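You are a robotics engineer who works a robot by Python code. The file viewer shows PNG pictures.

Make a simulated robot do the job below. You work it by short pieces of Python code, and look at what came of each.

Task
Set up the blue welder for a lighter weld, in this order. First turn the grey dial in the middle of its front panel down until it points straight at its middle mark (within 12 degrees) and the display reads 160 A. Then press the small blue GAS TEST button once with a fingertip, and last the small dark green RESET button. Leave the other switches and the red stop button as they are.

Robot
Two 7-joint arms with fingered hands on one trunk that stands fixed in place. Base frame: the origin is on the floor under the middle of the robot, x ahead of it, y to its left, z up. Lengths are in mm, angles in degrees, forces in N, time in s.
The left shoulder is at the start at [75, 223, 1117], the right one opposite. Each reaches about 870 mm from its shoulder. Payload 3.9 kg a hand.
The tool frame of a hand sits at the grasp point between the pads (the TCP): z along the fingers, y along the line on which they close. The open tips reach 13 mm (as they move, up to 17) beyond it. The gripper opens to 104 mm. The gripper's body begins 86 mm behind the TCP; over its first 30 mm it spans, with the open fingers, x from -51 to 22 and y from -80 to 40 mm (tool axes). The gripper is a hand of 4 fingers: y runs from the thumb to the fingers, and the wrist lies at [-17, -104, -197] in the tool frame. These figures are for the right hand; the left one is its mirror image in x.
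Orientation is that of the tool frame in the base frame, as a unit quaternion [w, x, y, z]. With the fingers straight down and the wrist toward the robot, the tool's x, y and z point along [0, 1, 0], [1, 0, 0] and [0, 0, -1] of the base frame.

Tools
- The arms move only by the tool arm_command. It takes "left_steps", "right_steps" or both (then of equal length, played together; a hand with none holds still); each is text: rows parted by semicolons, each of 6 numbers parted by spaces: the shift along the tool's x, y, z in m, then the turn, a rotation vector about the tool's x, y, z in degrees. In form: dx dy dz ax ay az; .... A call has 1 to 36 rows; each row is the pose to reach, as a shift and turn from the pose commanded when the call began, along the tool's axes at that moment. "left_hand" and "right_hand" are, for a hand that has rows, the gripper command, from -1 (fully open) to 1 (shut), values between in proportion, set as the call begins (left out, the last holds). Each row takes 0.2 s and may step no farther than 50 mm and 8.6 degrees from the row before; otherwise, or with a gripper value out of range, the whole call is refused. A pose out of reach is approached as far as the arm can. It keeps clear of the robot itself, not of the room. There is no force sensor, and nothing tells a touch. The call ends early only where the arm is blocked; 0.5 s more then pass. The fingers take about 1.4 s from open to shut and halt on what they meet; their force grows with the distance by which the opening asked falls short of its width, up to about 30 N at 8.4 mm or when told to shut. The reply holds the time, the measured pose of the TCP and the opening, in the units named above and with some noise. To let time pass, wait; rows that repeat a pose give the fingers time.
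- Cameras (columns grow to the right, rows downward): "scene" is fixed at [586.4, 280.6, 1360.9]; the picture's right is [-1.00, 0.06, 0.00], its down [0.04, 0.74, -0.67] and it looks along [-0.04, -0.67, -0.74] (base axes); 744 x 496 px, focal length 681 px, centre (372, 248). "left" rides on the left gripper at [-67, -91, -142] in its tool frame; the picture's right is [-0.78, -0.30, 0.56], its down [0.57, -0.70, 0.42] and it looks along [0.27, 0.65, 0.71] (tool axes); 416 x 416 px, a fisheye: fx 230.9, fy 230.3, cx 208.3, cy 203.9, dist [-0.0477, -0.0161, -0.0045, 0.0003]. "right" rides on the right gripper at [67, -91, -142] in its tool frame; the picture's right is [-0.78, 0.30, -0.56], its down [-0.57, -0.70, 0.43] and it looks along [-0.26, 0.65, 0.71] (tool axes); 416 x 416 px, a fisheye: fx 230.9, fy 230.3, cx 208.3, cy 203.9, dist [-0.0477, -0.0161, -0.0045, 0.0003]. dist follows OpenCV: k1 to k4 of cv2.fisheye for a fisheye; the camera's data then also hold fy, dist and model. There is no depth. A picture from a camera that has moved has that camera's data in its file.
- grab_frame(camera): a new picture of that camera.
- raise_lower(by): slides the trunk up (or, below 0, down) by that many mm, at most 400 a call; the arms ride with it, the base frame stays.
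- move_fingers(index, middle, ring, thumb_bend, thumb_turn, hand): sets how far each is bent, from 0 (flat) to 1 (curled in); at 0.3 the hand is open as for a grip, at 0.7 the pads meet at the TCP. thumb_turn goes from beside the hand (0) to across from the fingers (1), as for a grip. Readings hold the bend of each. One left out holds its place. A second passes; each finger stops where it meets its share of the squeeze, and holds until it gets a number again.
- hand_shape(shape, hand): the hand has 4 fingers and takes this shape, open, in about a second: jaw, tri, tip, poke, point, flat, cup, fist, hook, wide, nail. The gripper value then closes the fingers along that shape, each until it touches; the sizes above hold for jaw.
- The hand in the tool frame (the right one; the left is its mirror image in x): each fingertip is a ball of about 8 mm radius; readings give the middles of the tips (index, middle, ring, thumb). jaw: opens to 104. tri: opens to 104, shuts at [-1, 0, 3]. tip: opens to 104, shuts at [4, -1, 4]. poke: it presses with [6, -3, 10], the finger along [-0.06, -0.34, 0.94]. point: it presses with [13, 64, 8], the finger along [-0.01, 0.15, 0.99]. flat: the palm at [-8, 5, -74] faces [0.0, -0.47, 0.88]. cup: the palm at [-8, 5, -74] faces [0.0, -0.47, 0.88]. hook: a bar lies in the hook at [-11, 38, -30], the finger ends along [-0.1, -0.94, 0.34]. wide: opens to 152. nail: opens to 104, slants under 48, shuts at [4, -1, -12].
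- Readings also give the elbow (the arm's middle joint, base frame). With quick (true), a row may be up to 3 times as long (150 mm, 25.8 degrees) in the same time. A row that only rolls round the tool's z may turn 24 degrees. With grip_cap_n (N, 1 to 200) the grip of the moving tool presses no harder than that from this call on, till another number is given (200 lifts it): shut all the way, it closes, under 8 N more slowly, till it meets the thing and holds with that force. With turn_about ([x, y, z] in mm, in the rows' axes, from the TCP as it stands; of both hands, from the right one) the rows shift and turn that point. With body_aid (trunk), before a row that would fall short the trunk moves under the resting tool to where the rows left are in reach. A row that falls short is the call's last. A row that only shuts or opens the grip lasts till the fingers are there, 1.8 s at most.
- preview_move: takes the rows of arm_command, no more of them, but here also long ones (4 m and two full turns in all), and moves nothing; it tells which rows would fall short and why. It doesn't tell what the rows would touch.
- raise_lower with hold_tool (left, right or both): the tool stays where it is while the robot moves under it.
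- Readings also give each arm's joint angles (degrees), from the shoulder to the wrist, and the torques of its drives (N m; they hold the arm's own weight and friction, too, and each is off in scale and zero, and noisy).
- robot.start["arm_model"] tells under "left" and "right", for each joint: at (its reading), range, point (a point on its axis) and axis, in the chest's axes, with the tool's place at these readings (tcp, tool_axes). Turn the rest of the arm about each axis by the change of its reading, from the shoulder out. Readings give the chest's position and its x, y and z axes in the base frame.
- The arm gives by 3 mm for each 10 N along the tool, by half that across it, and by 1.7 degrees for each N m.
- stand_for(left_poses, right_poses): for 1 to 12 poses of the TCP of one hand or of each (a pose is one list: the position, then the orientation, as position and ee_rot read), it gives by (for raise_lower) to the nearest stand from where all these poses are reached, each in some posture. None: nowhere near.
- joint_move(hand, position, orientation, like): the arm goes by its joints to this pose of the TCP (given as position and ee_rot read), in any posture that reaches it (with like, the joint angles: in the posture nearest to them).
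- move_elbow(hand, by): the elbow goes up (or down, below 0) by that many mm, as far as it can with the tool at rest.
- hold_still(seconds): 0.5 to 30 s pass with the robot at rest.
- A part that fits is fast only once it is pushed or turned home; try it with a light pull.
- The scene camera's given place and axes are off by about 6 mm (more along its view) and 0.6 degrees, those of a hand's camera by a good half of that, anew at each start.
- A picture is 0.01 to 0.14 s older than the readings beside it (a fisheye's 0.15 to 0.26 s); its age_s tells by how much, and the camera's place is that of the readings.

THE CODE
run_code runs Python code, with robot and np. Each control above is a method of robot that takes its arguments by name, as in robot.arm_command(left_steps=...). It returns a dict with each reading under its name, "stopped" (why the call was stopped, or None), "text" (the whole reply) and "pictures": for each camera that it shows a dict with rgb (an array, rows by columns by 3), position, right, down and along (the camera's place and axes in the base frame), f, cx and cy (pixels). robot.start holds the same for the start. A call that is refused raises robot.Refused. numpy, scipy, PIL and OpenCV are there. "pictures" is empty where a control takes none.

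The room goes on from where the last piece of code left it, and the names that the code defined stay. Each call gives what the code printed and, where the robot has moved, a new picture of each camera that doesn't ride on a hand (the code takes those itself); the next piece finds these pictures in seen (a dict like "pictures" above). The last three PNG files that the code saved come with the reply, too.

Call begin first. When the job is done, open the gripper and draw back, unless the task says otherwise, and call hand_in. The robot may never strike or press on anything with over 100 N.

Request:
begin()

```text
The code runs in /workdir/runs/start0.
time: 0.0
left_position: [485.3, 49.4, 843.6]
left_ee_rot: [0.0, 0.707, 0.707, 0.0]
left_width: 103.8
left_shape: jaw
left_bend: [0.3, 0.3, 0.3, 0.3, 0.98]
left_fingertips: [[-12.4, 58.9, 2.8], [11.5, 60.2, 4.1], [35.3, 60.5, -0.2], [-0.2, -59.6, 0.4]]
left_joint angles: [12.7, 7.9, -38.2, 122.8, -10.9, -99.5, 39.5]
left_joint torques: [10.68, -3.92, 2.03, 7.84, -0.86, 0.58, 0.07]
left_elbow: [160.7, 242.9, 838.8]
right_position: [396.0, -376.3, 876.7]
right_ee_rot: [0.0, 0.707, 0.707, 0.0]
right_width: 103.7
right_shape: jaw
right_bend: [0.3, 0.3, 0.3, 0.3, 0.98]
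right_fingertips: [[11.7, 59.3, 3.4], [-11.0, 59.9, 4.1], [-35.4, 58.9, 0.1], [-0.2, -59.6, 1.2]]
right_joint angles: [-66.5, 82.3, 42.2, 143.8, 50.7, -44.1, 46.3]
right_joint torques: [3.13, 3.39, 8.2, 0.87, -1.04, 0.5, -0.1]
right_elbow: [-31.9, -494.9, 1150.9]
trunk travel left (down, up): [-569.0, 371.0]
chest position: [-0.4, 0.2, 1117.3]
chest axes: [[1.0, 0.0, -0.0001], [0.0, 1.0, 0.0001], [0.0001, -0.0001, 1.0]]
at 0 s; pictures: scene
```

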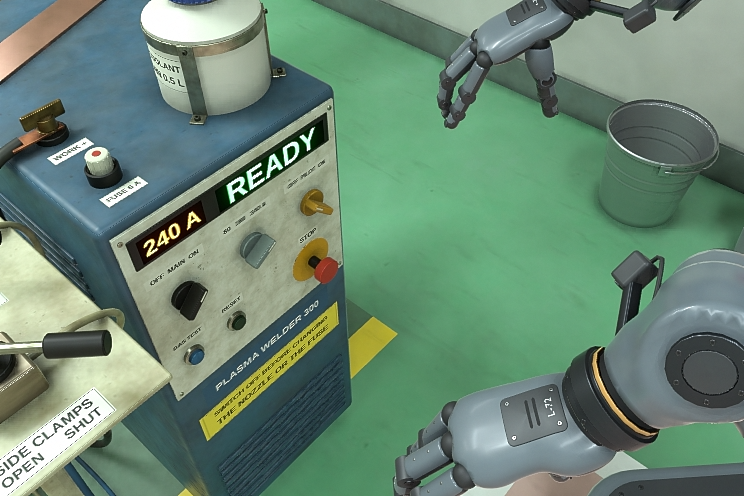

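```python
import json
from PIL import Image
s=robot.start
print(s.keys())
print(s['arm_model'])
print({k:(v if k!='rgb' else v.shape) for k,v in s['pictures']['scene'].items()})
im=Image.fromarray(s['pictures']['scene']['rgb'])
im.crop((100,90,380,410)).resize((1120,1280),Image.LANCZOS).save('a.png')
for c in ['left','right']:
    r=robot.grab_frame(camera=c)
    p=r['pictures'][c]
    print({k:(v if k!='rgb' else v.shape) for k,v in p.items()})
    Image.fromarray(p['rgb']).resize((832,832),Image.LANCZOS).save(c+'.png')
```

```text
dict_keys(['stopped', 'text', 'time', 'left_position', 'left_ee_rot', 'left_width', 'left_shape', 'left_bend', 'left_fingertips', 'left_joint angles', 'left_joint torques', 'left_elbow', 'right_position', 'right_ee_rot', 'right_width', 'right_shape', 'right_bend', 'right_fingertips', 'right_joint angles', 'right_joint torques', 'right_elbow', 'trunk travel left (down, up)', 'chest position', 'chest axes', 'pictures', 'arm_model'])
{'left': {'at': [12.7, 7.95, -38.18, 122.82, -10.92, -99.48, 39.54], 'range': [[-66.0, 170.0], [-23.0, 147.0], [-147.0, 147.0], [2.0, 144.0], [-164.0, 164.0], [-115.0, 115.0], [-172.0, 172.0]], 'point': [[69.9, 153.7, 0.1], [74.4, 223.0, 0.5], [93.2, 234.4, -83.4], [159.4, 241.2, -276.9], [232.3, 165.3, -235.6], [381.4, 67.3, -75.4], [414.5, 67.3, -119.3]], 'axis': [[0.0, -0.9554, -0.2954], [0.9755, -0.065, 0.2102], [-0.2171, -0.131, 0.9673], [-0.6308, -0.7374, -0.2415], [-0.5084, 0.6279, -0.5894], [-0.5083, -0.7712, -0.3831], [-0.6019, 0.0, 0.7986]], 'slides': [False, False, False, False, False, False, False], 'tcp': [485.9, 50.5, -271.9], 'tool_axes': [[0.0, 1.0, 0.0], [1.0, 0.0, 0.0001], [0.0001, 0.0, -1.0]]}, 'right': {'at': [-66.46, 82.31, 42.16, 143.81, 50.71, -44.14, 46.26], 'range': [[-66.0, 170.0], [-23.0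, 147.0], [-147.0, 147.0], [2.0, 144.0], [-164.0, 164.0], [-115.0, 115.0], [-172.0, 172.0]], 'point': [[69.9, -153.4, 0.1], [51.1, -219.3, 11.9], [17.6, -298.7, 21.2], [-35.0, -496.1, 33.1], [67.7, -466.8, -4.0], [292.3, -392.6, -43.0], [325.4, -392.5, -86.9]], 'axis': [[0.0, -0.9553, 0.2956], [-0.3994, 0.271, 0.8758], [-0.3858, -0.9163, 0.1076], [0.3483, -0.0366, 0.9367], [0.8158, 0.5041, -0.2837], [0.5779, -0.691, 0.4341], [0.6013, 0.0009, -0.7991]], 'slides': [False, False, False, False, False, False, False], 'tcp': [396.6, -375.6, -239.6], 'tool_axes': [[-0.0009, 1.0, 0.0005], [1.0, 0.0009, -0.0007], [-0.0007, 0.0005, -1.0]]}}
{'position': array([ 586.4,  280.6, 1360.9]), 'right': array([-0.9981,  0.0609,  0.    ]), 'down': array([ 0.0449,  0.7371, -0.6743]), 'along': array([-0.041 , -0.6731, -0.7384]), 'f': 681.4, 'cx': 372.0, 'cy': 248.0, 'age_s': 0.07, 'rgb': (496, 744, 3)}
{'position': array([396.1, -16.5, 987. ]), 'right': array([-0.296 , -0.7756, -0.5576]), 'down': array([-0.7009,  0.5729, -0.4249]), 'along': array([ 0.649 ,  0.265 , -0.7131]), 'f': 230.9, 'cx': 208.3, 'cy': 203.9, 'fy': 230.3, 'dist': array([-0.0477, -0.0161, -0.0045,  0.0003]), 'model': 'fisheye', 'age_s': 0.2, 'rgb': (416, 416, 3)}
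{'position': array([ 306.4, -310.5, 1019. ]), 'right': array([ 0.2976, -0.7761,  0.556 ]), 'down': array([-0.701 , -0.5729, -0.4247]), 'along': array([ 0.6481, -0.2634, -0.7146]), 'f': 230.9, 'cx': 208.3, 'cy': 203.9, 'fy': 230.3, 'dist': array([-0.0477, -0.0161, -0.0045,  0.0003]), 'model': 'fisheye', 'age_s': 0.175, 'rgb': (416, 416, 3)}
at 0 s; pictures: a.png, left.png, right.png
```

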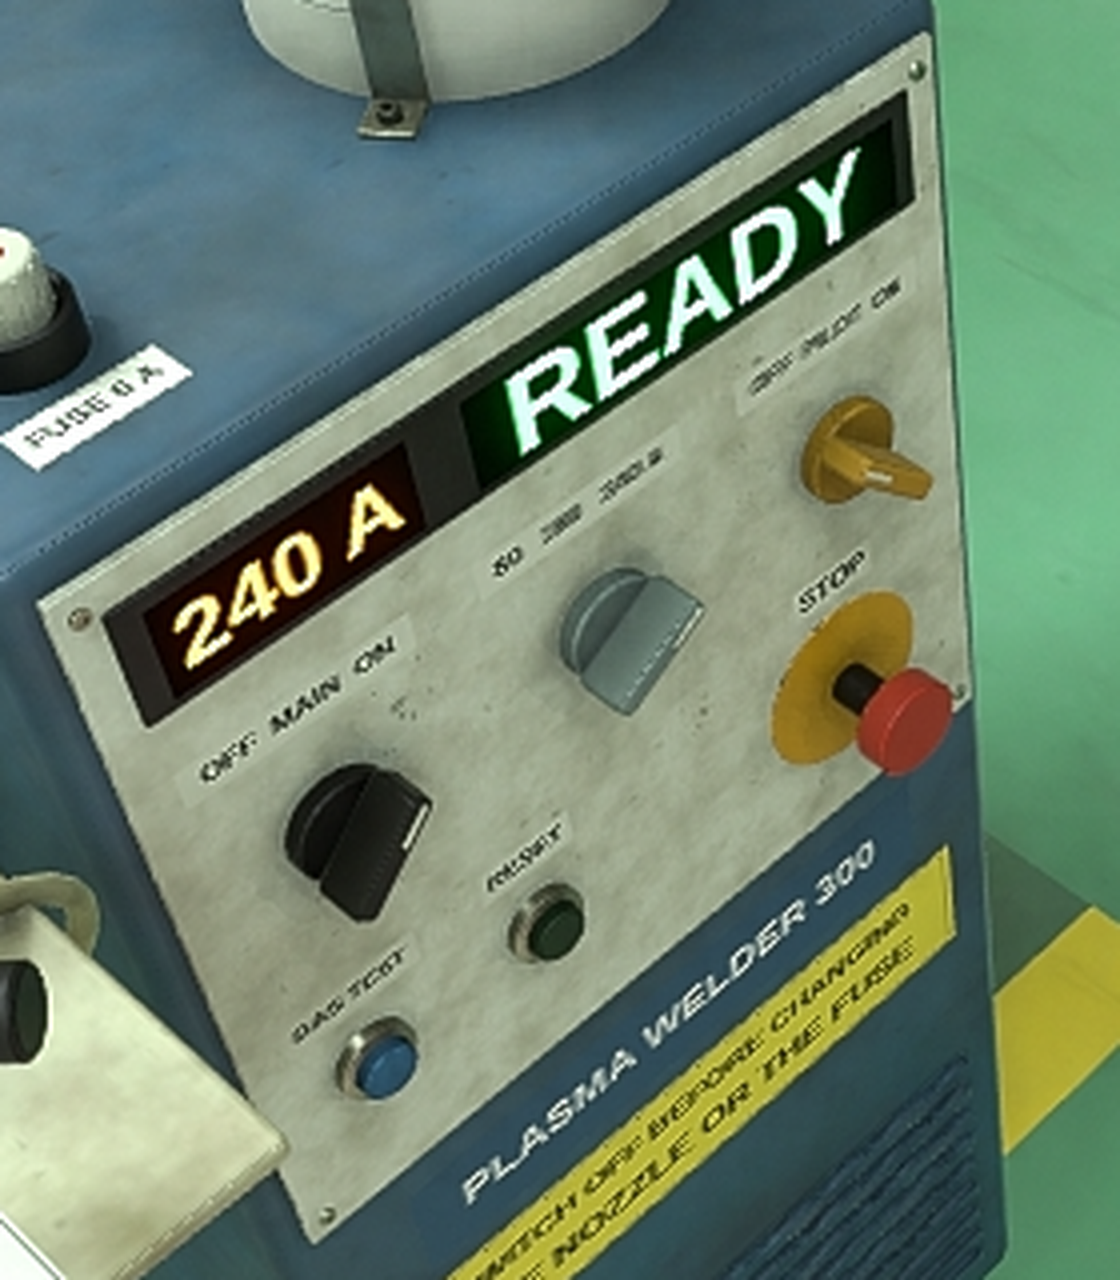

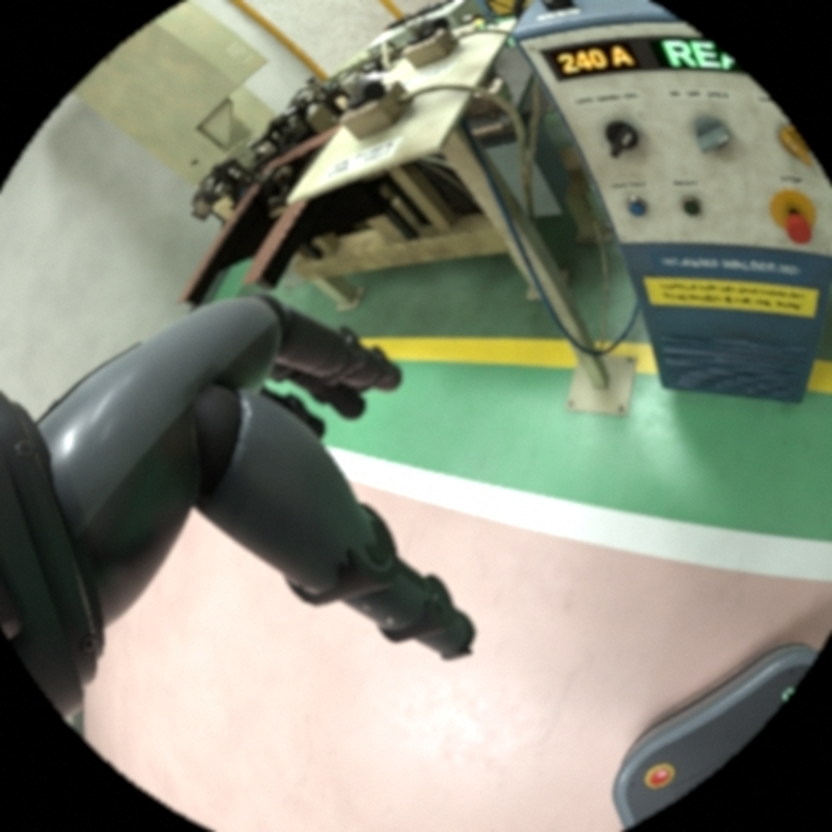

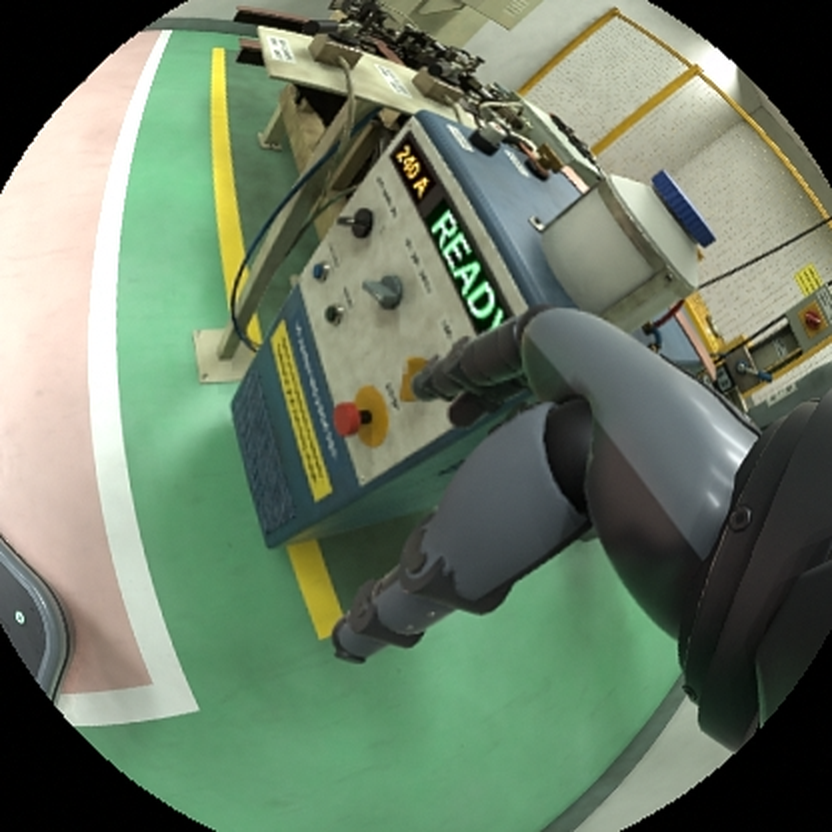

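```python
import cv2
from scipy.spatial.transform import Rotation as Rot
np.set_printoptions(precision=2,suppress=True,linewidth=150)
def ray(p,u,v):
    if p.get('model')=='fisheye':
        K=np.array([[p['f'],0,p['cx']],[0,p['fy'],p['cy']],[0,0,1.]])
        xd=(u-p['cx'])/p['f']; yd=(v-p['cy'])/p['fy']; td=np.hypot(xd,yd); k=p['dist']; t=td
        for _ in range(30):
            t=td/(1+k[0]*t**2+k[1]*t**4+k[2]*t**6+k[3]*t**8)
        d=np.array([xd/td*np.sin(t),yd/td*np.sin(t),np.cos(t)])
    else:
        d=np.array([(u-p['cx'])/p['f'],(v-p['cy'])/p['f'],1.])
    w=d[0]*np.array(p['right'])+d[1]*np.array(p['down'])+d[2]*np.array(p['along'])
    return np.array(p['position'],float),w/np.linalg.norm(w)
def proj(p,X):
    X=np.array(X,float)-p['position']
    x,y,z=X@p['right'],X@p['down'],X@p['along']
    if p.get('model')=='fisheye':
        r=np.hypot(x,y); t=np.arctan2(r,z);k=p['dist']
        td=t*(1+k[0]*t**2+k[1]*t**4+k[2]*t**6+k[3]*t**8)
        return np.array([p['cx']+p['f']*td*x/r,p['cy']+p['fy']*td*y/r])
    return np.array([p['cx']+p['f']*x/z,p['cy']+p['f']*y/z])
def tri(rays):
    A=np.zeros((3,3));b=np.zeros(3)
    for o,d in rays:
        M=np.eye(3)-np.outer(d,d);A+=M;b+=M@o
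    X=np.linalg.solve(A,b)
    return X,[round(float(np.linalg.norm(np.cross(X-o,d))),1) for o,d in rays]
S0=s['pictures']['scene']
L0=robot.grab_frame(camera='left')['pictures']['left']
R0=robot.grab_frame(camera='right')['pictures']['right']
F={'gas':((386,1064),(637,208),(318,271)),'reset':((556,930),(692,207),(332,316)),'stop':((908,725),(798,228),(341,419)),
'TL':((38,600),(524,42),(414,118)),'BL':((312,1243),(622,241),(300,285)),'BR':((970,703),None,(360,486)),
'dial':((665,660),(714,140),(372,290)),'main':((400,860),(620,146),(345,221))}
for k,(a,b,c) in F.items():
    rs=[ray(S0,100+a[0]/4-.5,90+a[1]/4-.5)]
    if b: rs.append(ray(L0,b[0]/2-.5,b[1]/2-.5))
    rs.append(ray(R0,c[0]/2-.5,c[1]/2-.5))
    print(k,*tri(rs))
```

```text
gas [ 796.71 -248.17  591.02] [7.8, 9.9, 5.9]
reset [ 744.54 -303.5   588.06] [8.5, 10.4, 5.9]
stop [ 617.37 -385.15  592.17] [6.0, 10.3, 5.9]
TL [ 834.18 -227.28  843.67] [6.1, 8.9, 5.8]
BL [ 837.44 -229.64  511.32] [9.8, 13.6, 8.3]
BR [ 593.45 -462.92  511.09] [4.1, 4.1]
dial [ 692.27 -321.39  707.61] [8.2, 10.1, 5.7]
main [ 770.12 -243.36  705.57] [7.1, 10.2, 6.7]
at 0 s; pictures: none, as the robot has not moved
```

```python
n=np.array([-0.70,0.714,0]);n/=np.linalg.norm(n)
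up=np.array([0,0,1.]); rt=np.cross(up,n)
print(n,rt)
def q_of(R):
    x,y,z,w=Rot.from_matrix(R).as_quat(); return [float(w),float(x),float(y),float(z)]
def R_of(q): return Rot.from_quat([q[1],q[2],q[3],q[0]]).as_matrix()
def Rgrip(th):
    # th: blade angle, clockwise from up seen from the front; y = 'left' turned clockwise by th
    t=np.radians(th); y=-rt*np.cos(t)+up*np.sin(t); z=-n
    return np.column_stack([np.cross(y,z),y,z])
D=np.array([692,-321,708.])
poses=[]
for th,d in [(60,150),(60,0),(30,0),(0,0),(0,100)]:
    poses.append([float(v) for v in D+n*d]+q_of(Rgrip(th)))
print(robot.stand_for(right_poses=poses)['text'])
def row(p0,R0_,p,R):
    return list(R0_.T@(p-p0)/1000)+list(Rot.from_matrix(R0_.T@R).as_rotvec(degrees=True))
def fmt(rows): return '; '.join(' '.join('%.5f'%v for v in r) for r in rows)
p0=np.array(s['right_position']);Rr=R_of(s['right_ee_rot'])
print(robot.preview_move(right_steps=fmt([row(p0,Rr,np.array(p[:3]),R_of(p[3:])) for p in poses]))['text'])
```

```text
[-0.7   0.71  0.  ] [-0.71 -0.7   0.  ]
by: -300.0
right hand would fall short: row 2 (row 2: joint 4 at its end (1 is at the shoulder); short by 34.0 mm and 0.0 degrees; another posture of the arm reaches the last pose; with body_aid the robot looks for a place from which the rows are in reach)
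right fingertips at the last pose, as now bent (base frame): [[667.0, -209.0, 696.0], [668.0, -210.0, 719.0], [665.0, -207.0, 743.0], [580.0, -291.0, 708.0]]
at 0 s; pictures: scene
```

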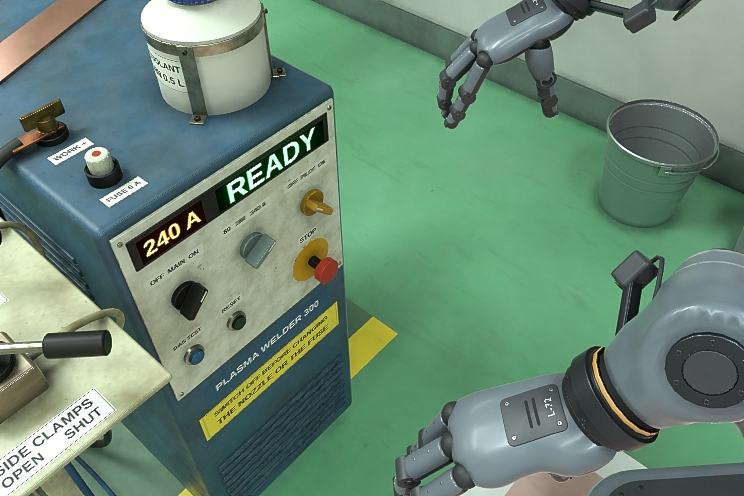

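```python
r=robot.raise_lower(by=-300); print(r['text'])
from scipy.optimize import least_squares
AM=s['arm_model']
def fk(hand,q,chest):
    m=AM[hand]; T=np.eye(4); pts=[]
    for i in range(7):
        a=np.array(m['axis'][i]);a/=np.linalg.norm(a);p=np.array(m['point'][i])
        pts.append(T[:3,:3]@p+T[:3,3]+chest)
        R=Rot.from_rotvec(a*np.radians(q[i]-m['at'][i])).as_matrix()
        Ti=np.eye(4);Ti[:3,:3]=R;Ti[:3,3]=p-R@p
        T=T@Ti
    return T[:3,:3]@np.array(m['tcp'])+T[:3,3]+chest, T[:3,:3]@np.array(m['tool_axes']).T, np.array(pts)
def ik(hand,p,R,chest,q0,w=0.02):
    rg=np.array(AM[hand]['range'])
    def f(q):
        pp,RR,_=fk(hand,q,chest)
        return np.r_[pp-p,Rot.from_matrix(RR@R.T).as_rotvec(degrees=True)*5,w*(q-q0)]
    o=least_squares(f,np.clip(q0,rg[:,0]+1,rg[:,1]-1),bounds=(rg[:,0],rg[:,1]))
    return o.x,np.linalg.norm(o.fun[:6])
chest=np.array(r['chest position'])
rng=np.random.default_rng(0)
rg=np.array(AM['right']['range'])
for i in range(14):
    q0=rg[:,0]+(rg[:,1]-rg[:,0])*rng.uniform(.15,.85,7)
    q,e=ik('right',D+n*150,Rgrip(60),chest,q0)
    q2,e2=ik('right',D,Rgrip(60),chest,q)
    q3,e3=ik('right',D,Rgrip(0),chest,q2)
    if e<1: print(q.round(),q2.round(),round(e2),q3.round(),round(e3),fk('right',q,chest)[2][3].round())
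```

```text
time: 4.2
left_position: [486.0, 51.1, 544.2]
left_ee_rot: [0.0, 0.707, 0.707, 0.0]
left_width: 103.8
left_shape: jaw
left_bend: [0.3, 0.3, 0.3, 0.3, 0.98]
left_fingertips: [[-12.4, 58.9, 2.8], [11.5, 60.2, 4.1], [35.3, 60.5, -0.2], [-0.2, -59.6, 0.4]]
left_joint angles: [12.5, 8.1, -38.3, 122.8, -11.0, -99.2, 39.6]
left_joint torques: [9.81, -3.06, 2.17, 7.32, -0.9, 0.71, 0.1]
left_elbow: [157.4, 240.4, 538.9]
right_position: [395.9, -376.6, 577.7]
right_ee_rot: [0.0, 0.707, 0.708, 0.0]
right_width: 103.7
right_shape: jaw
right_bend: [0.3, 0.3, 0.3, 0.3, 0.98]
right_fingertips: [[11.7, 59.3, 3.4], [-11.0, 59.9, 4.1], [-35.5, 59.6, 0.0], [-0.2, -59.6, 1.2]]
right_joint angles: [-66.4, 82.5, 41.7, 143.7, 50.2, -43.9, 46.5]
right_joint torques: [3.49, 3.96, 7.98, 0.7, -0.98, 0.59, -0.13]
right_elbow: [-33.1, -494.2, 851.7]
trunk travel left (down, up): [-269.0, 671.0]
chest position: [-1.2, -0.8, 818.4]
chest axes: [[1.0, 0.0, -0.0002], [0.0, 1.0, 0.0002], [0.0002, -0.0002, 1.0]]
[  70.   59.  -91.  124.  136.  115. -116.] [  69.   65.  -89.  104.  140.   95. -100.] 0 [  47.   75.  -52.  113.  164.   56. -172.] 22 [ 309. -407.  806.]
[  -9.  -23.  -16.  121.   42.   21. -116.] [  15.  -12.    9.  104.   52.   16. -111.] 0 [  25.  -23.   18.  108.  -11.  -34. -107.] 0 [  59. -103.  554.]
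[   1.   10.  -18.  104. -112.  -46.   68.] [  16.   21.   -8.   85. -108.  -41.   83.] 0 [ 27.  60. -38. 105. -29. -48.   3.] 0 [ 104. -263.  533.]
[   5.   18.  -25.  104. -103.  -54.   65.] [ 18.  28. -16.  84. -99. -47.  81.] 0 [ 29.  62. -42. 105. -29. -49.   7.] 0 [ 123. -302.  544.]
[   6.   19.  -25.  104. -102.  -55.   65.] [ 18.  29. -17.  84. -98. -48.  81.] 0 [ 29.  63. -42. 105. -29. -49.   7.] 0 [ 126. -306.  546.]
[  -9.  -23.  -16.  121.   42.   21. -116.] [  15.  -12.    9.  104.   52.   16. -111.] 0 [  25.  -23.   18.  108.  -11.  -34. -107.] 0 [  59. -103.  554.]
[  -4.    0.  -20.  125.   77.   37. -137.] [  13.    9.   -3.  106.   85.   30. -128.] 0 [  25.  -23.   18.  108.  -11.  -34. -107.] 0 [  77. -215.  528.]
[ 31.  50. -60. 106. -70. -89.  67.] [ 36.  55. -56.  86. -65. -75.  85.] 0 [ 50.  76. -70. 107. -27. -54.  26.] 0 [ 226. -413.  657.]
[ 44.  55. -75. 107. -61. -99.  72.] [ 47.  61. -72.  88. -56. -83.  90.] 0 [ 61.  79. -84. 107. -26. -56.  32.] 0 [ 258. -421.  705.]
[   0.    7.  -16.  104. -116.  -43.   70.] [  15.   18.   -5.   85. -112.  -39.   84.] 0 [  20.  -12.   28.  107. -164.   33.   58.] 0 [  98. -248.  530.]
at 4 s; pictures: scene
```

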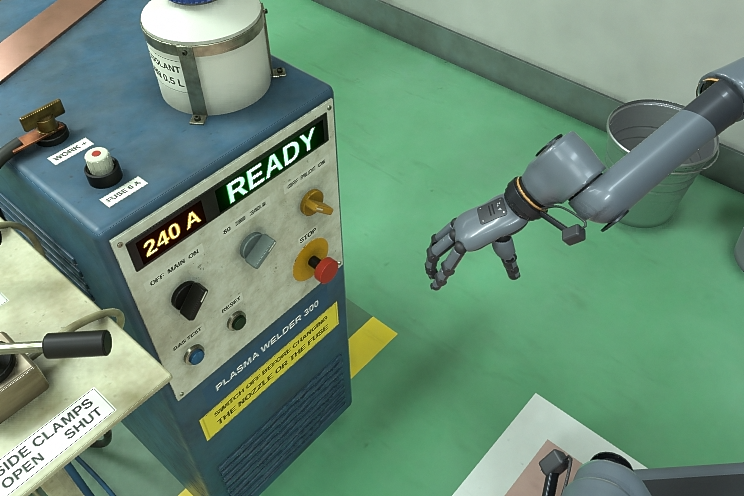

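```python
from scipy.spatial.transform import Slerp
st=dict(r)
cmd={'left':(np.array(r['left_position']),R_of(r['left_ee_rot'])),'right':(np.array(r['right_position']),R_of(r['right_ee_rot']))}
def path(p0,R0_,p1,R1,step=30,ang=6):
    a=np.linalg.norm(Rot.from_matrix(R0_.T@R1).as_rotvec(degrees=True))
    N=int(max(1,np.ceil(np.linalg.norm(p1-p0)/step),np.ceil(a/ang)))
    sl=Slerp([0,1],Rot.from_matrix([R0_,R1]))
    return [(p0+(p1-p0)*i/N,sl(i/N).as_matrix()) for i in range(1,N+1)]
def brief(r,h='right'):
    print('t',r['time'],'stop',r['stopped'],'pos',r[h+'_position'],'rot',r[h+'_ee_rot'],'w',r[h+'_width'],'\n  q',r[h+'_joint angles'],'tq',r[h+'_joint torques'],'elbow',r[h+'_elbow'],'chest',r['chest position'])
def go(h,p,R=None,step=30,ang=6,grip=None,preview=False,extra=0,**kw):
    global st
    p0,R0_=cmd[h]; p=np.array(p,float)
    if R is None: R=R0_
    rows=[row(p0,R0_,a,b) for a,b in path(p0,R0_,p,R,step,ang)]
    rows+= [rows[-1]]*extra
    if preview:
        print(robot.preview_move(**{h+'_steps':fmt(rows)})['text']);return
    a={h+'_steps':fmt(rows)}
    if grip is not None: a[h+'_hand']=grip
    r=robot.arm_command(**a,**kw); st=r
    pm,Rm=np.array(r[h+'_position']),R_of(r[h+'_ee_rot'])
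    cmd[h]=(p,R)
    brief(r,h)
    print('  err',pm-p,Rot.from_matrix(Rm@R.T).as_rotvec(degrees=True))
    if r['stopped']:
        print(r['text']); cmd[h]=(pm,Rm)
    return r
go('left',[400,330,580],preview=True)
go('left',[400,330,580])
go('right',D+n*170,Rgrip(60),preview=True)
```

```text
left hand would fall short: row 8, 9, 10 (row 8: the arm would meet the robot's body; short by 7.0 mm and 0.0 degrees; another posture of the arm reaches the last pose; with body_aid the robot looks for a place from which the rows are in reach)
left fingertips at the last pose, as now bent (base frame): [[459.0, 317.0, 577.0], [460.0, 340.0, 576.0], [460.0, 364.0, 580.0], [340.0, 329.0, 579.0]]
t 6.2 stop None pos [419.0, 266.3, 573.5] rot [0.001, 0.707, 0.707, 0.0] w 103.8 
  q [-2.6, -9.7, 0.6, 144.0, -6.6, -104.0, -8.9] tq [7.43, 0.18, -0.72, 6.63, -0.32, 0.65, 0.09] elbow [85.0, 177.7, 532.0] chest [-0.6, -0.1, 817.7]
  err [ 19.  -63.7  -6.5] [-0.08 -0.08  0.  ]
right hand would fall short: row 1, 2, 3, 4, 5, 6, 7, 8, 9, 10, 11, 12, 13, 14, 15, 16 (row 1: joint 1, 4 at its end (1 is at the shoulder); short by 16.0 mm and 5.0 degrees; another posture of the arm reaches the last pose; with body_aid the robot looks for a place from which the rows are in reach)
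right fingertips at the last pose, as now bent (base frame): [[605.0, -173.0, 752.0], [591.0, -187.0, 765.0], [574.0, -199.0, 777.0], [553.0, -221.0, 655.0]]
at 6 s; pictures: scene
```

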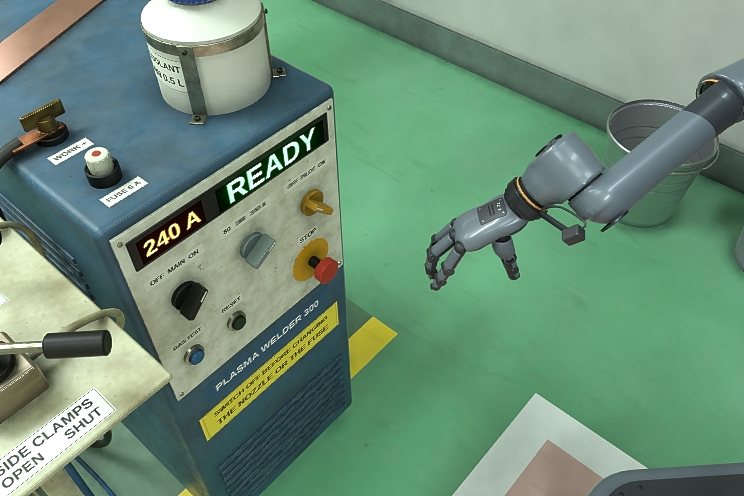

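```python
cmd['left']=(np.array(st['left_position']),R_of(st['left_ee_rot']))
qc=np.array(st['right_joint angles']);chest=np.array(st['chest position'])
P0=np.array([713,-345,708.])
for d in (200,250):
  qg,e=ik('right',D+n*d,Rgrip(60),chest,np.array([5,25,-30,104,-100,-55,65.]))
  print(qg.round(),e)
  for t in np.linspace(0,1,11):
    p,R,pts=fk('right',qc+(qg-qc)*t,chest)
    tip=p+R@np.array([0,70,10])
    print(round(t,1),p.round(),'clear',round((p-P0)@n),round((tip-P0)@n),'wrist',pts[5].round(),'elbow',pts[3].round())
```

```text
[   4.   19.  -32.  108. -102.  -61.   60.] 0.0012206163781881337
0.0 [ 397. -376.  579.] clear 200 151 wrist [ 292. -393.  775.] elbow [ -36. -496.  851.]
0.1 [ 415. -435.  589.] clear 144 90 wrist [ 286. -415.  770.] elbow [ -52. -491.  817.]
0.2 [ 426. -481.  594.] clear 103 46 wrist [ 282. -427.  756.] elbow [ -62. -484.  779.]
0.3 [ 434. -511.  594.] clear 76 18 wrist [ 282. -428.  735.] elbow [ -63. -473.  739.]
0.4 [ 445. -523.  591.] clear 61 3 wrist [ 288. -416.  708.] elbow [ -56. -459.  697.]
0.5 [ 462. -514.  587.] clear 56 0 wrist [ 300. -391.  681.] elbow [ -40. -442.  658.]
0.6 [ 484. -484.  588.] clear 61 10 wrist [ 318. -352.  655.] elbow [ -18. -420.  622.]
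0.7 [ 511. -434.  598.] clear 78 33 wrist [ 337. -299.  636.] elbow [  11. -396.  591.]
0.8 [ 537. -364.  621.] clear 110 73 wrist [ 355. -235.  624.] elbow [  44. -367.  567.]
0.9 [ 553. -278.  658.] clear 160 135 wrist [ 366. -162.  621.] elbow [  79. -336.  550.]
1.0 [ 552. -178.  708.] clear 232 222 wrist [367. -85. 626.] elbow [ 116. -301.  542.]
[   1.   16.  -37.  110. -106.  -64.   57.] 0.0020448332569895783
0.0 [ 397. -376.  579.] clear 200 151 wrist [ 292. -393.  775.] elbow [ -36. -496.  851.]
0.1 [ 411. -435.  584.] clear 147 93 wrist [ 284. -414.  767.] elbow [ -54. -491.  817.]
0.2 [ 418. -480.  585.] clear 110 53 wrist [ 278. -424.  749.] elbow [ -65. -482.  778.]
0.3 [ 424. -506.  580.] clear 87 29 wrist [ 277. -422.  725.] elbow [ -68. -470.  736.]
0.4 [ 433. -513.  573.] clear 76 18 wrist [ 281. -406.  696.] elbow [ -62. -454.  694.]
0.5 [ 448. -499.  567.] clear 76 20 wrist [ 292. -376.  667.] elbow [ -48. -435.  654.]
0.6 [ 470. -463.  567.] clear 86 34 wrist [ 306. -331.  642.] elbow [ -27. -412.  617.]
0.7 [ 495. -407.  580.] clear 108 62 wrist [ 322. -273.  624.] elbow [   0. -385.  586.]
0.8 [ 518. -332.  607.] clear 146 109 wrist [ 335. -204.  616.] elbow [  32. -354.  561.]
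0.9 [ 528. -242.  651.] clear 203 178 wrist [ 339. -128.  617.] elbow [  66. -321.  544.]
1.0 [ 517. -142.  708.] clear 282 272 wrist [332. -49. 626.] elbow [ 100. -285.  535.]
at 6 s; pictures: none, as the robot has not moved
```

```python
go('right',[470,-150,600],preview=True)
for p in ([440,-260,590],[470,-150,600],[470,-80,600]):
    q,e=ik('right',np.array(p),cmd['right'][1],chest,qc); print(q.round(),e)
```

```text
right hand would fall short: row 1, 2, 3, 4, 5, 6 (row 1: joint 1, 4 at its end (1 is at the shoulder); short by 21.0 mm and 0.0 degrees; another posture of the arm reaches the last pose; with body_aid the robot looks for a place from which the rows are in reach)
right fingertips at the last pose, as now bent (base frame): [[530.0, -137.0, 596.0], [531.0, -160.0, 595.0], [531.0, -184.0, 599.0], [411.0, -149.0, 598.0]]
[-66. 110.  45. 144.  42. -47.  80.] 1.9869254159304908
[-66. 135.  55. 139.  47. -53.  99.] 0.01295707033385811
[-66. 147.  61. 137.  51. -57. 107.] 7.023942276875784
at 6 s; pictures: scene
```

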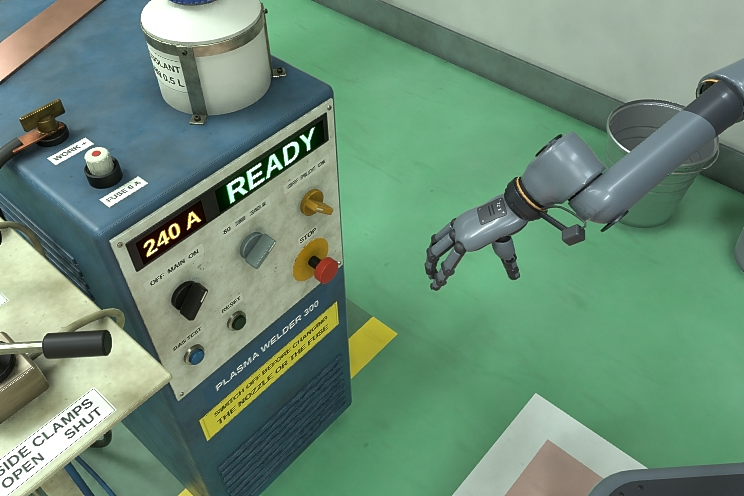

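```python
qg,e=ik('right',D+n*200,Rgrip(60),chest,np.array([5,25,-30,104,-100,-55,65.]))
HP=np.array([[25,75,12],[-51,75,12],[0,-69,12],[67,-91,-142],[-20,40,-86]])
def pen(q):
    p,R,pts=fk('right',q,chest)
    H=np.vstack([p+HP@R.T,pts[5]])
    return np.r_[np.maximum(0,150-(H-P0)@n),np.maximum(0,260-H[:,0]),np.maximum(0,H[:,1]-50)]
def cost(x):
    W=np.vstack([qc,x.reshape(-1,7),qg]); out=[np.diff(W,axis=0).ravel()*0.3]
    for a,b in zip(W[:-1],W[1:]):
        for t in (.33,.66,1): out.append(pen(a+(b-a)*t))
    return np.concatenate(out)
x0=np.array([qc+(qg-qc)*t for t in (.25,.5,.75)]).ravel()
lo=np.tile(rg[:,0]+4,3);hi=np.tile(rg[:,1]-4,3)
o=least_squares(cost,np.clip(x0,lo+.1,hi-.1),bounds=(lo,hi),max_nfev=30)
W=np.vstack([qc,o.x.reshape(-1,7),qg]);print(W.round())
for a,b in zip(W[:-1],W[1:]):
    for t in (.25,.5,.75,1):
        p,R,pts=fk('right',a+(b-a)*t,chest);H=p+HP@R.T
        print(p.round(),'clear',round(((H-P0)@n).min()),'wrist',pts[5].round(),'elbow',pts[3].round())
```

```text
[[ -66.   82.   42.  144.   51.  -44.   46.]
 [ -46.   92.   -4.  139.   38.  -26.   53.]
 [ -32.   70.  -20.  130.  -17.  -30.   49.]
 [ -15.   47.  -30.  121.  -63.  -41.   51.]
 [   4.   19.  -32.  108. -102.  -61.   60.]]
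[ 390. -350.  539.] clear 136 wrist [ 293. -385.  738.] elbow [ -21. -501.  843.]
[ 376. -326.  502.] clear 165 wrist [ 290. -377.  702.] elbow [  -7. -505.  838.]
[ 355. -306.  467.] clear 197 wrist [ 283. -370.  668.] elbow [   6. -507.  835.]
[ 329. -290.  435.] clear 231 wrist [ 270. -365.  636.] elbow [  18. -509.  834.]
[ 354. -305.  434.] clear 200 wrist [ 271. -364.  633.] elbow [   5. -507.  809.]
[ 378. -313.  435.] clear 178 wrist [ 270. -356.  626.] elbow [  -5. -503.  781.]
[ 400. -313.  439.] clear 166 wrist [ 270. -343.  618.] elbow [ -12. -496.  753.]
[ 420. -305.  445.] clear 164 wrist [ 269. -324.  608.] elbow [ -14. -486.  724.]
[ 448. -300.  463.] clear 152 wrist [ 276. -305.  605.] elbow [ -11. -475.  694.]
[ 473. -290.  485.] clear 148 wrist [ 283. -282.  602.] elbow [  -4. -460.  665.]
[ 495. -273.  512.] clear 152 wrist [ 290. -254.  599.] elbow [   6. -443.  638.]
[ 513. -251.  544.] clear 165 wrist [ 298. -223.  597.] elbow [  20. -424.  613.]
[ 534. -242.  581.] clear 163 wrist [ 316. -195.  599.] elbow [  41. -398.  587.]
[ 548. -226.  622.] clear 171 wrist [ 335. -162.  604.] elbow [  64. -368.  566.]
[ 554. -205.  664.] clear 190 wrist [ 352. -125.  613.] elbow [  90. -336.  551.]
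[ 552. -178.  708.] clear 220 wrist [367. -85. 626.] elbow [ 116. -301.  542.]
at 6 s; pictures: none, as the robot has not moved
```

```python
def jm(q):
    global st
    p,R,_=fk('right',q,np.array(st['chest position']))
    try:
        r=robot.joint_move(hand='right',position=[float(v) for v in p],orientation=q_of(R),like=[float(v) for v in q])
    except robot.Refused as e:
        print('refused',e);return False
    st=r;brief(r);cmd['right']=(p,R)
    return np.abs(np.array(r['right_joint angles'])-q).max()<25
for q in W[1:3]:
    if not jm(q): break
```

```text
t 8.0 stop None pos [329.4, -290.9, 433.7] rot [-0.14, 0.637, 0.758, 0.011] w 103.6 
  q [-46.1, 90.8, -4.9, 138.6, 37.5, -26.9, 52.6] tq [3.19, 5.92, 6.87, 3.28, -0.81, 0.5, -0.17] elbow [14.9, -506.7, 830.7] chest [-0.4, -0.4, 819.5]
t 9.7 stop None pos [421.4, -305.7, 447.2] rot [0.208, 0.521, 0.828, -0.002] w 103.6 
  q [-32.1, 69.1, -19.6, 130.2, -15.6, -30.1, 47.3] tq [3.16, 7.43, 6.68, 5.08, -0.74, 0.36, -0.08] elbow [-17.2, -484.9, 720.9] chest [-0.2, -0.9, 817.9]
at 10 s; pictures: scene
```

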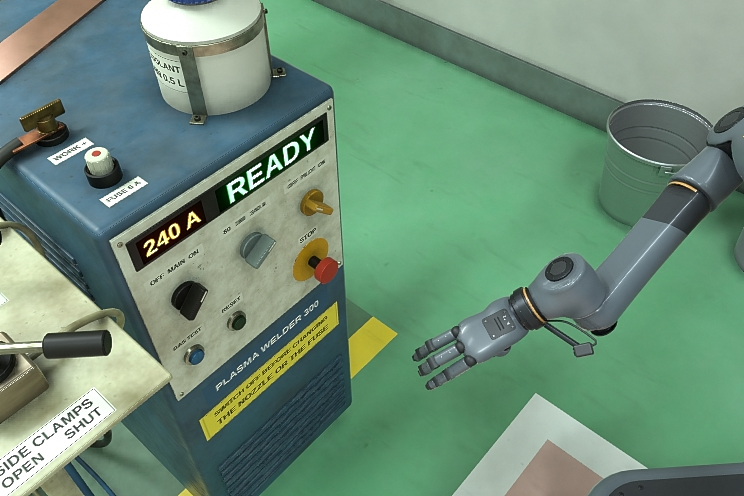

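```python
views={}
def snap(name,cam='right',scale=3,save=True):
    p=robot.grab_frame(camera=cam)['pictures'][cam]
    views[name]=p
    if save:
        im=Image.fromarray(p['rgb']); im.resize((im.width*scale,im.height*scale),Image.LANCZOS).save(name+'.png')
    return p
for i,q in enumerate(W[3:]):
    if not jm(q): break
    robot.hold_still(seconds=0.5)
    snap('v%d'%i)
```

```text
t 11.3 stop None pos [513.7, -251.6, 543.4] rot [0.515, 0.476, 0.713, 0.001] w 103.6 
  q [-16.6, 44.5, -27.9, 121.3, -63.2, -39.5, 48.7] tq [5.08, 4.88, 5.45, 6.9, -0.59, -0.27, -0.02] elbow [16.8, -413.5, 604.3] chest [-0.5, -0.3, 816.9]
t 14.1 stop None pos [552.9, -177.5, 707.8] rot [0.701, 0.563, 0.428, 0.087] w 103.6 
  q [41.3, 50.3, -74.5, 110.3, -65.5, -102.5, 64.8] tq [12.66, 3.87, 8.42, 3.58, -0.54, -0.3, -0.1] elbow [260.3, -406.1, 683.7] chest [-0.4, -0.2, 817.4]
at 14 s; pictures: scene, v0.png
```

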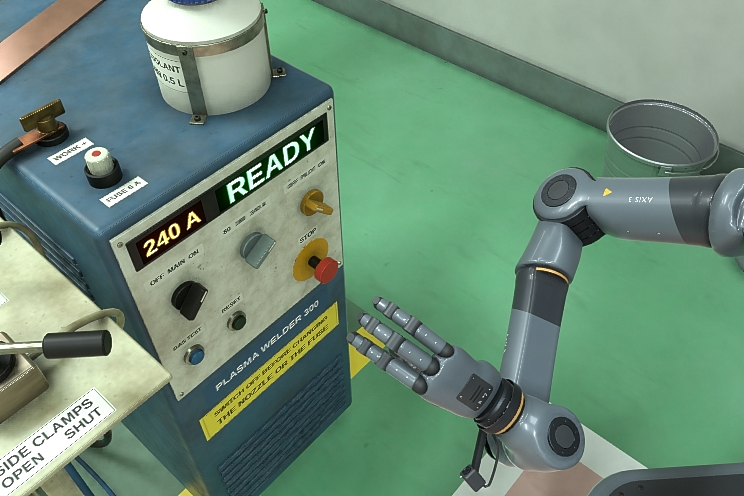

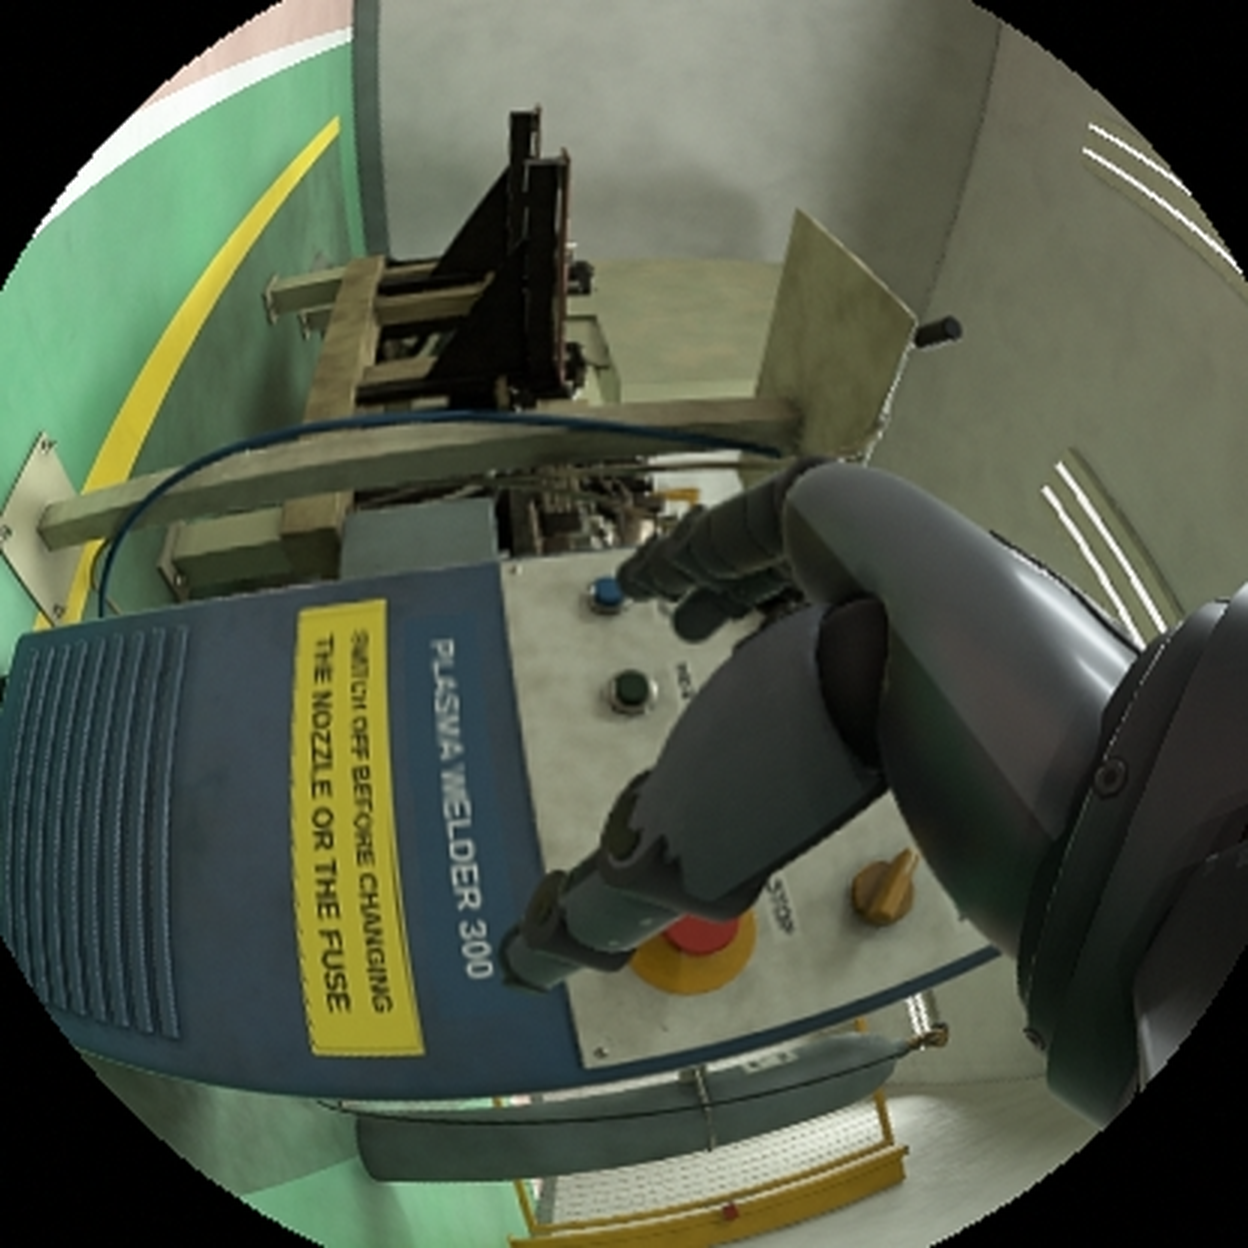

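```python
robot.hold_still(seconds=0.5)
snap('v1')
go('right',D+n*140+up*70,Rgrip(60),preview=True)
go('right',D+n*140+up*70,Rgrip(60))
robot.hold_still(seconds=0.5)
snap('v2')
```

```text
every row is in reach
right fingertips at the last pose, as now bent (base frame): [[625.0, -195.0, 823.0], [611.0, -210.0, 835.0], [594.0, -221.0, 847.0], [573.0, -243.0, 726.0]]
t 15.9 stop None pos [594.7, -221.3, 777.4] rot [0.701, 0.563, 0.429, 0.087] w 103.6 
  q [42.4, 58.1, -63.6, 113.4, -57.9, -92.4, 63.7] tq [13.97, 6.29, 9.45, 3.21, -0.49, -0.22, -0.08] elbow [252.7, -433.8, 715.4] chest [-0.4, -0.2, 817.0]
  err [ 0.71 -0.27 -0.6 ] [-0.08  0.25 -0.05]
at 16 s; pictures: scene, v1.png, v2.png
```

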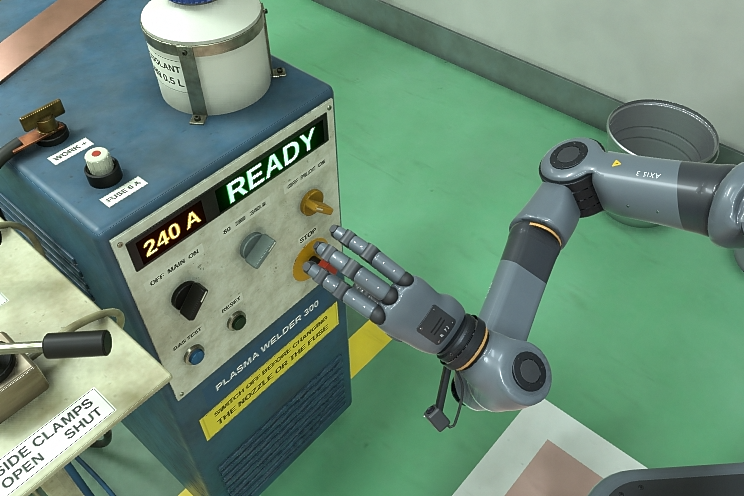

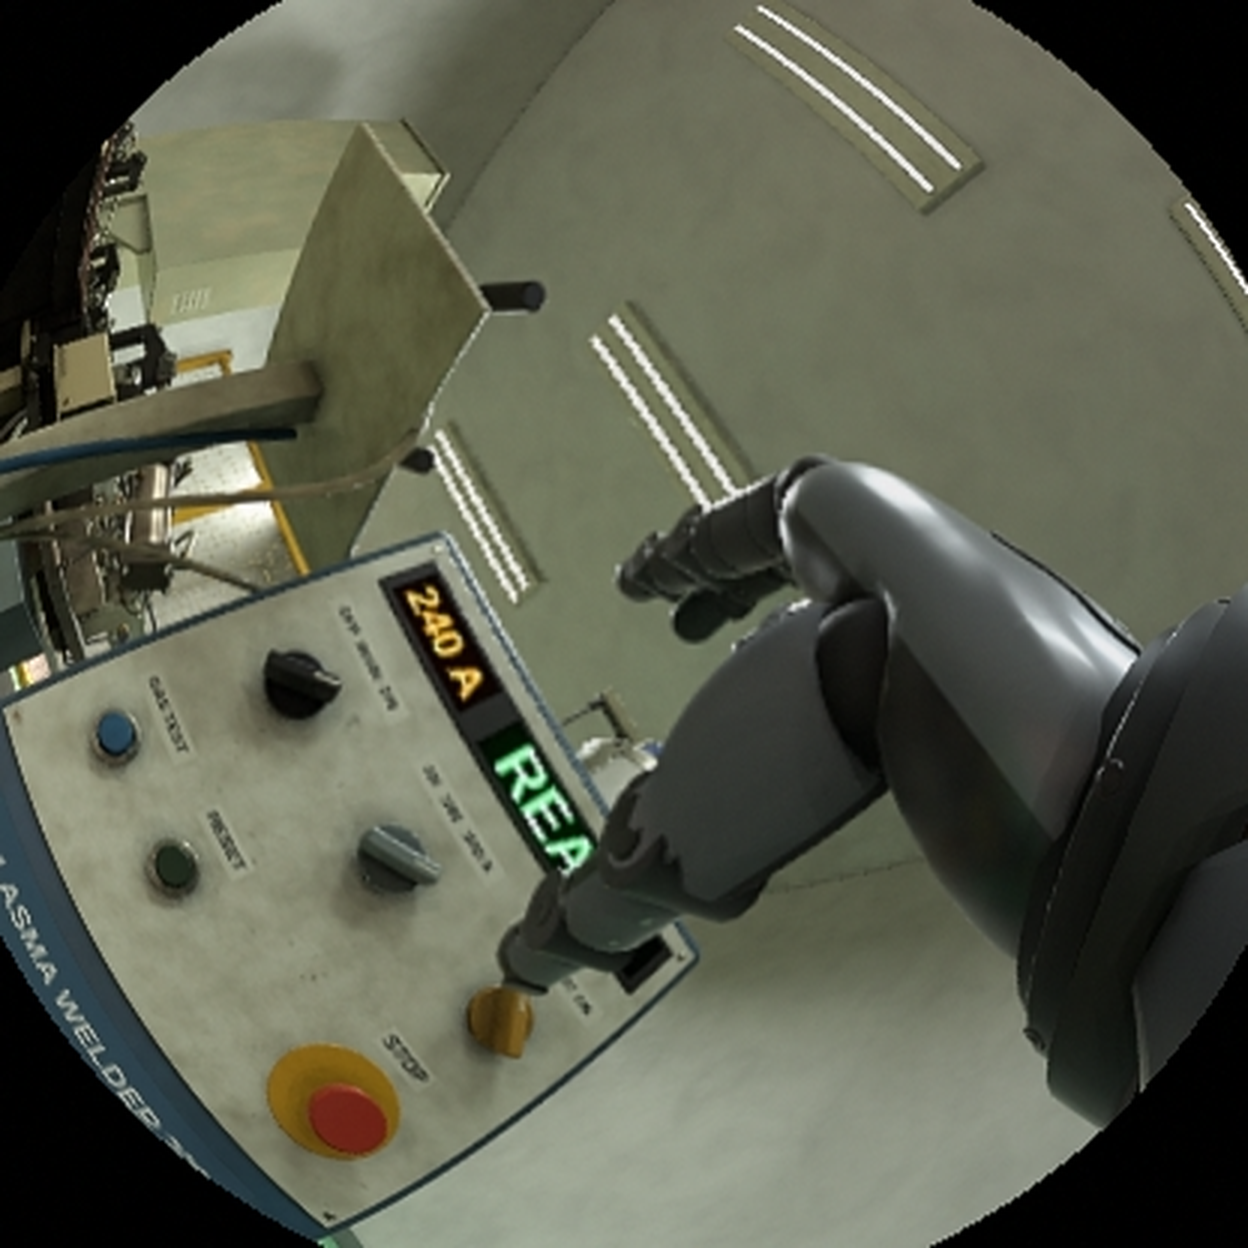

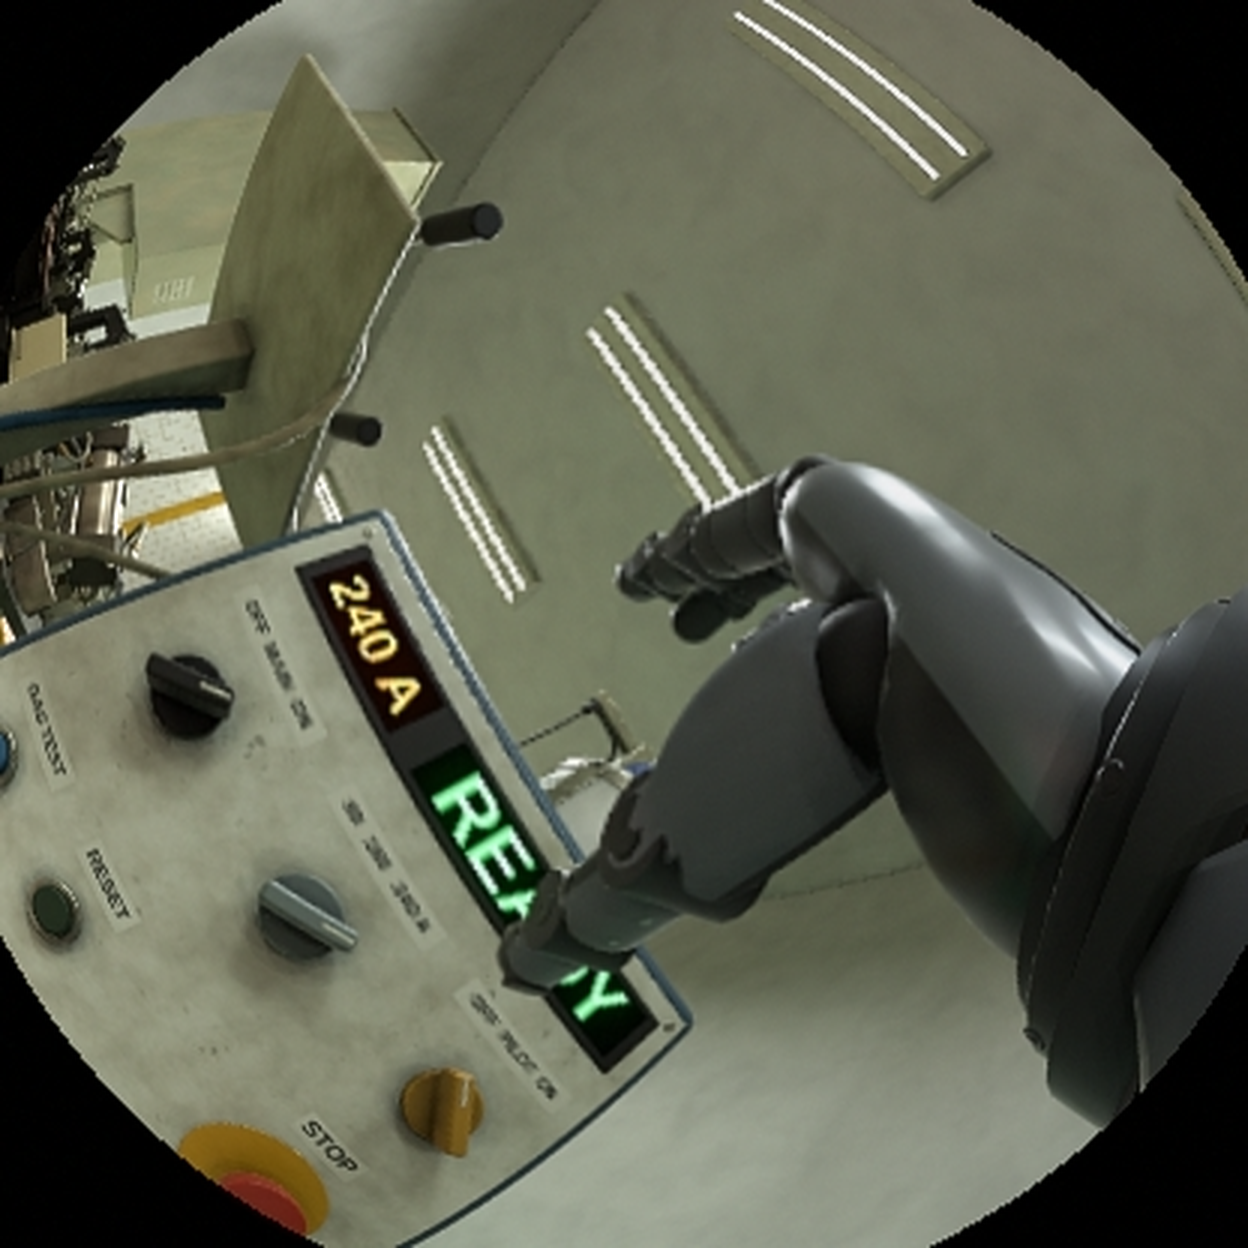

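```python
print('table corner',tri([ray(views['v1'],488/3-.33,310/3-.33),ray(views['v2'],417/3-.33,218/3-.33),ray(views['v0'],916/3-.33,320/3-.33),ray(S0,170,377)]))
print('gas',tri([ray(views['v1'],116/3-.33,732/3-.33),ray(views['v0'],607/3-.33,591/3-.33),ray(R0,159-.25,135.5-.25)]))
go('right',D+n*130+up*0-rt*10,Rgrip(0),preview=True)
go('right',D+n*130+up*0-rt*10,Rgrip(0))
robot.hold_still(seconds=0.5)
snap('v3')
```

```text
table corner (array([749.75, -71.92, 821.66]), [3.3, 2.9, 2.4, 7.9])
gas (array([ 795.64, -252.59,  589.26]), [3.0, 1.8, 2.0])
every row is in reach
right fingertips at the last pose, as now bent (base frame): [[652.0, -182.0, 696.0], [654.0, -182.0, 719.0], [651.0, -179.0, 743.0], [566.0, -264.0, 708.0]]
t 18.8 stop None pos [608.9, -220.0, 708.2] rot [0.652, 0.272, 0.653, -0.274] w 103.6 
  q [49.0, 69.4, -72.3, 124.3, -26.0, -76.2, 15.8] tq [13.36, 6.58, 9.41, 2.42, -0.92, -0.48, -0.1] elbow [241.0, -459.0, 767.7] chest [-0.3, -0.3, 817.4]
  err [0.77 1.17 0.2 ] [-0.12  0.14  0.16]
at 19 s; pictures: scene, v3.png
```

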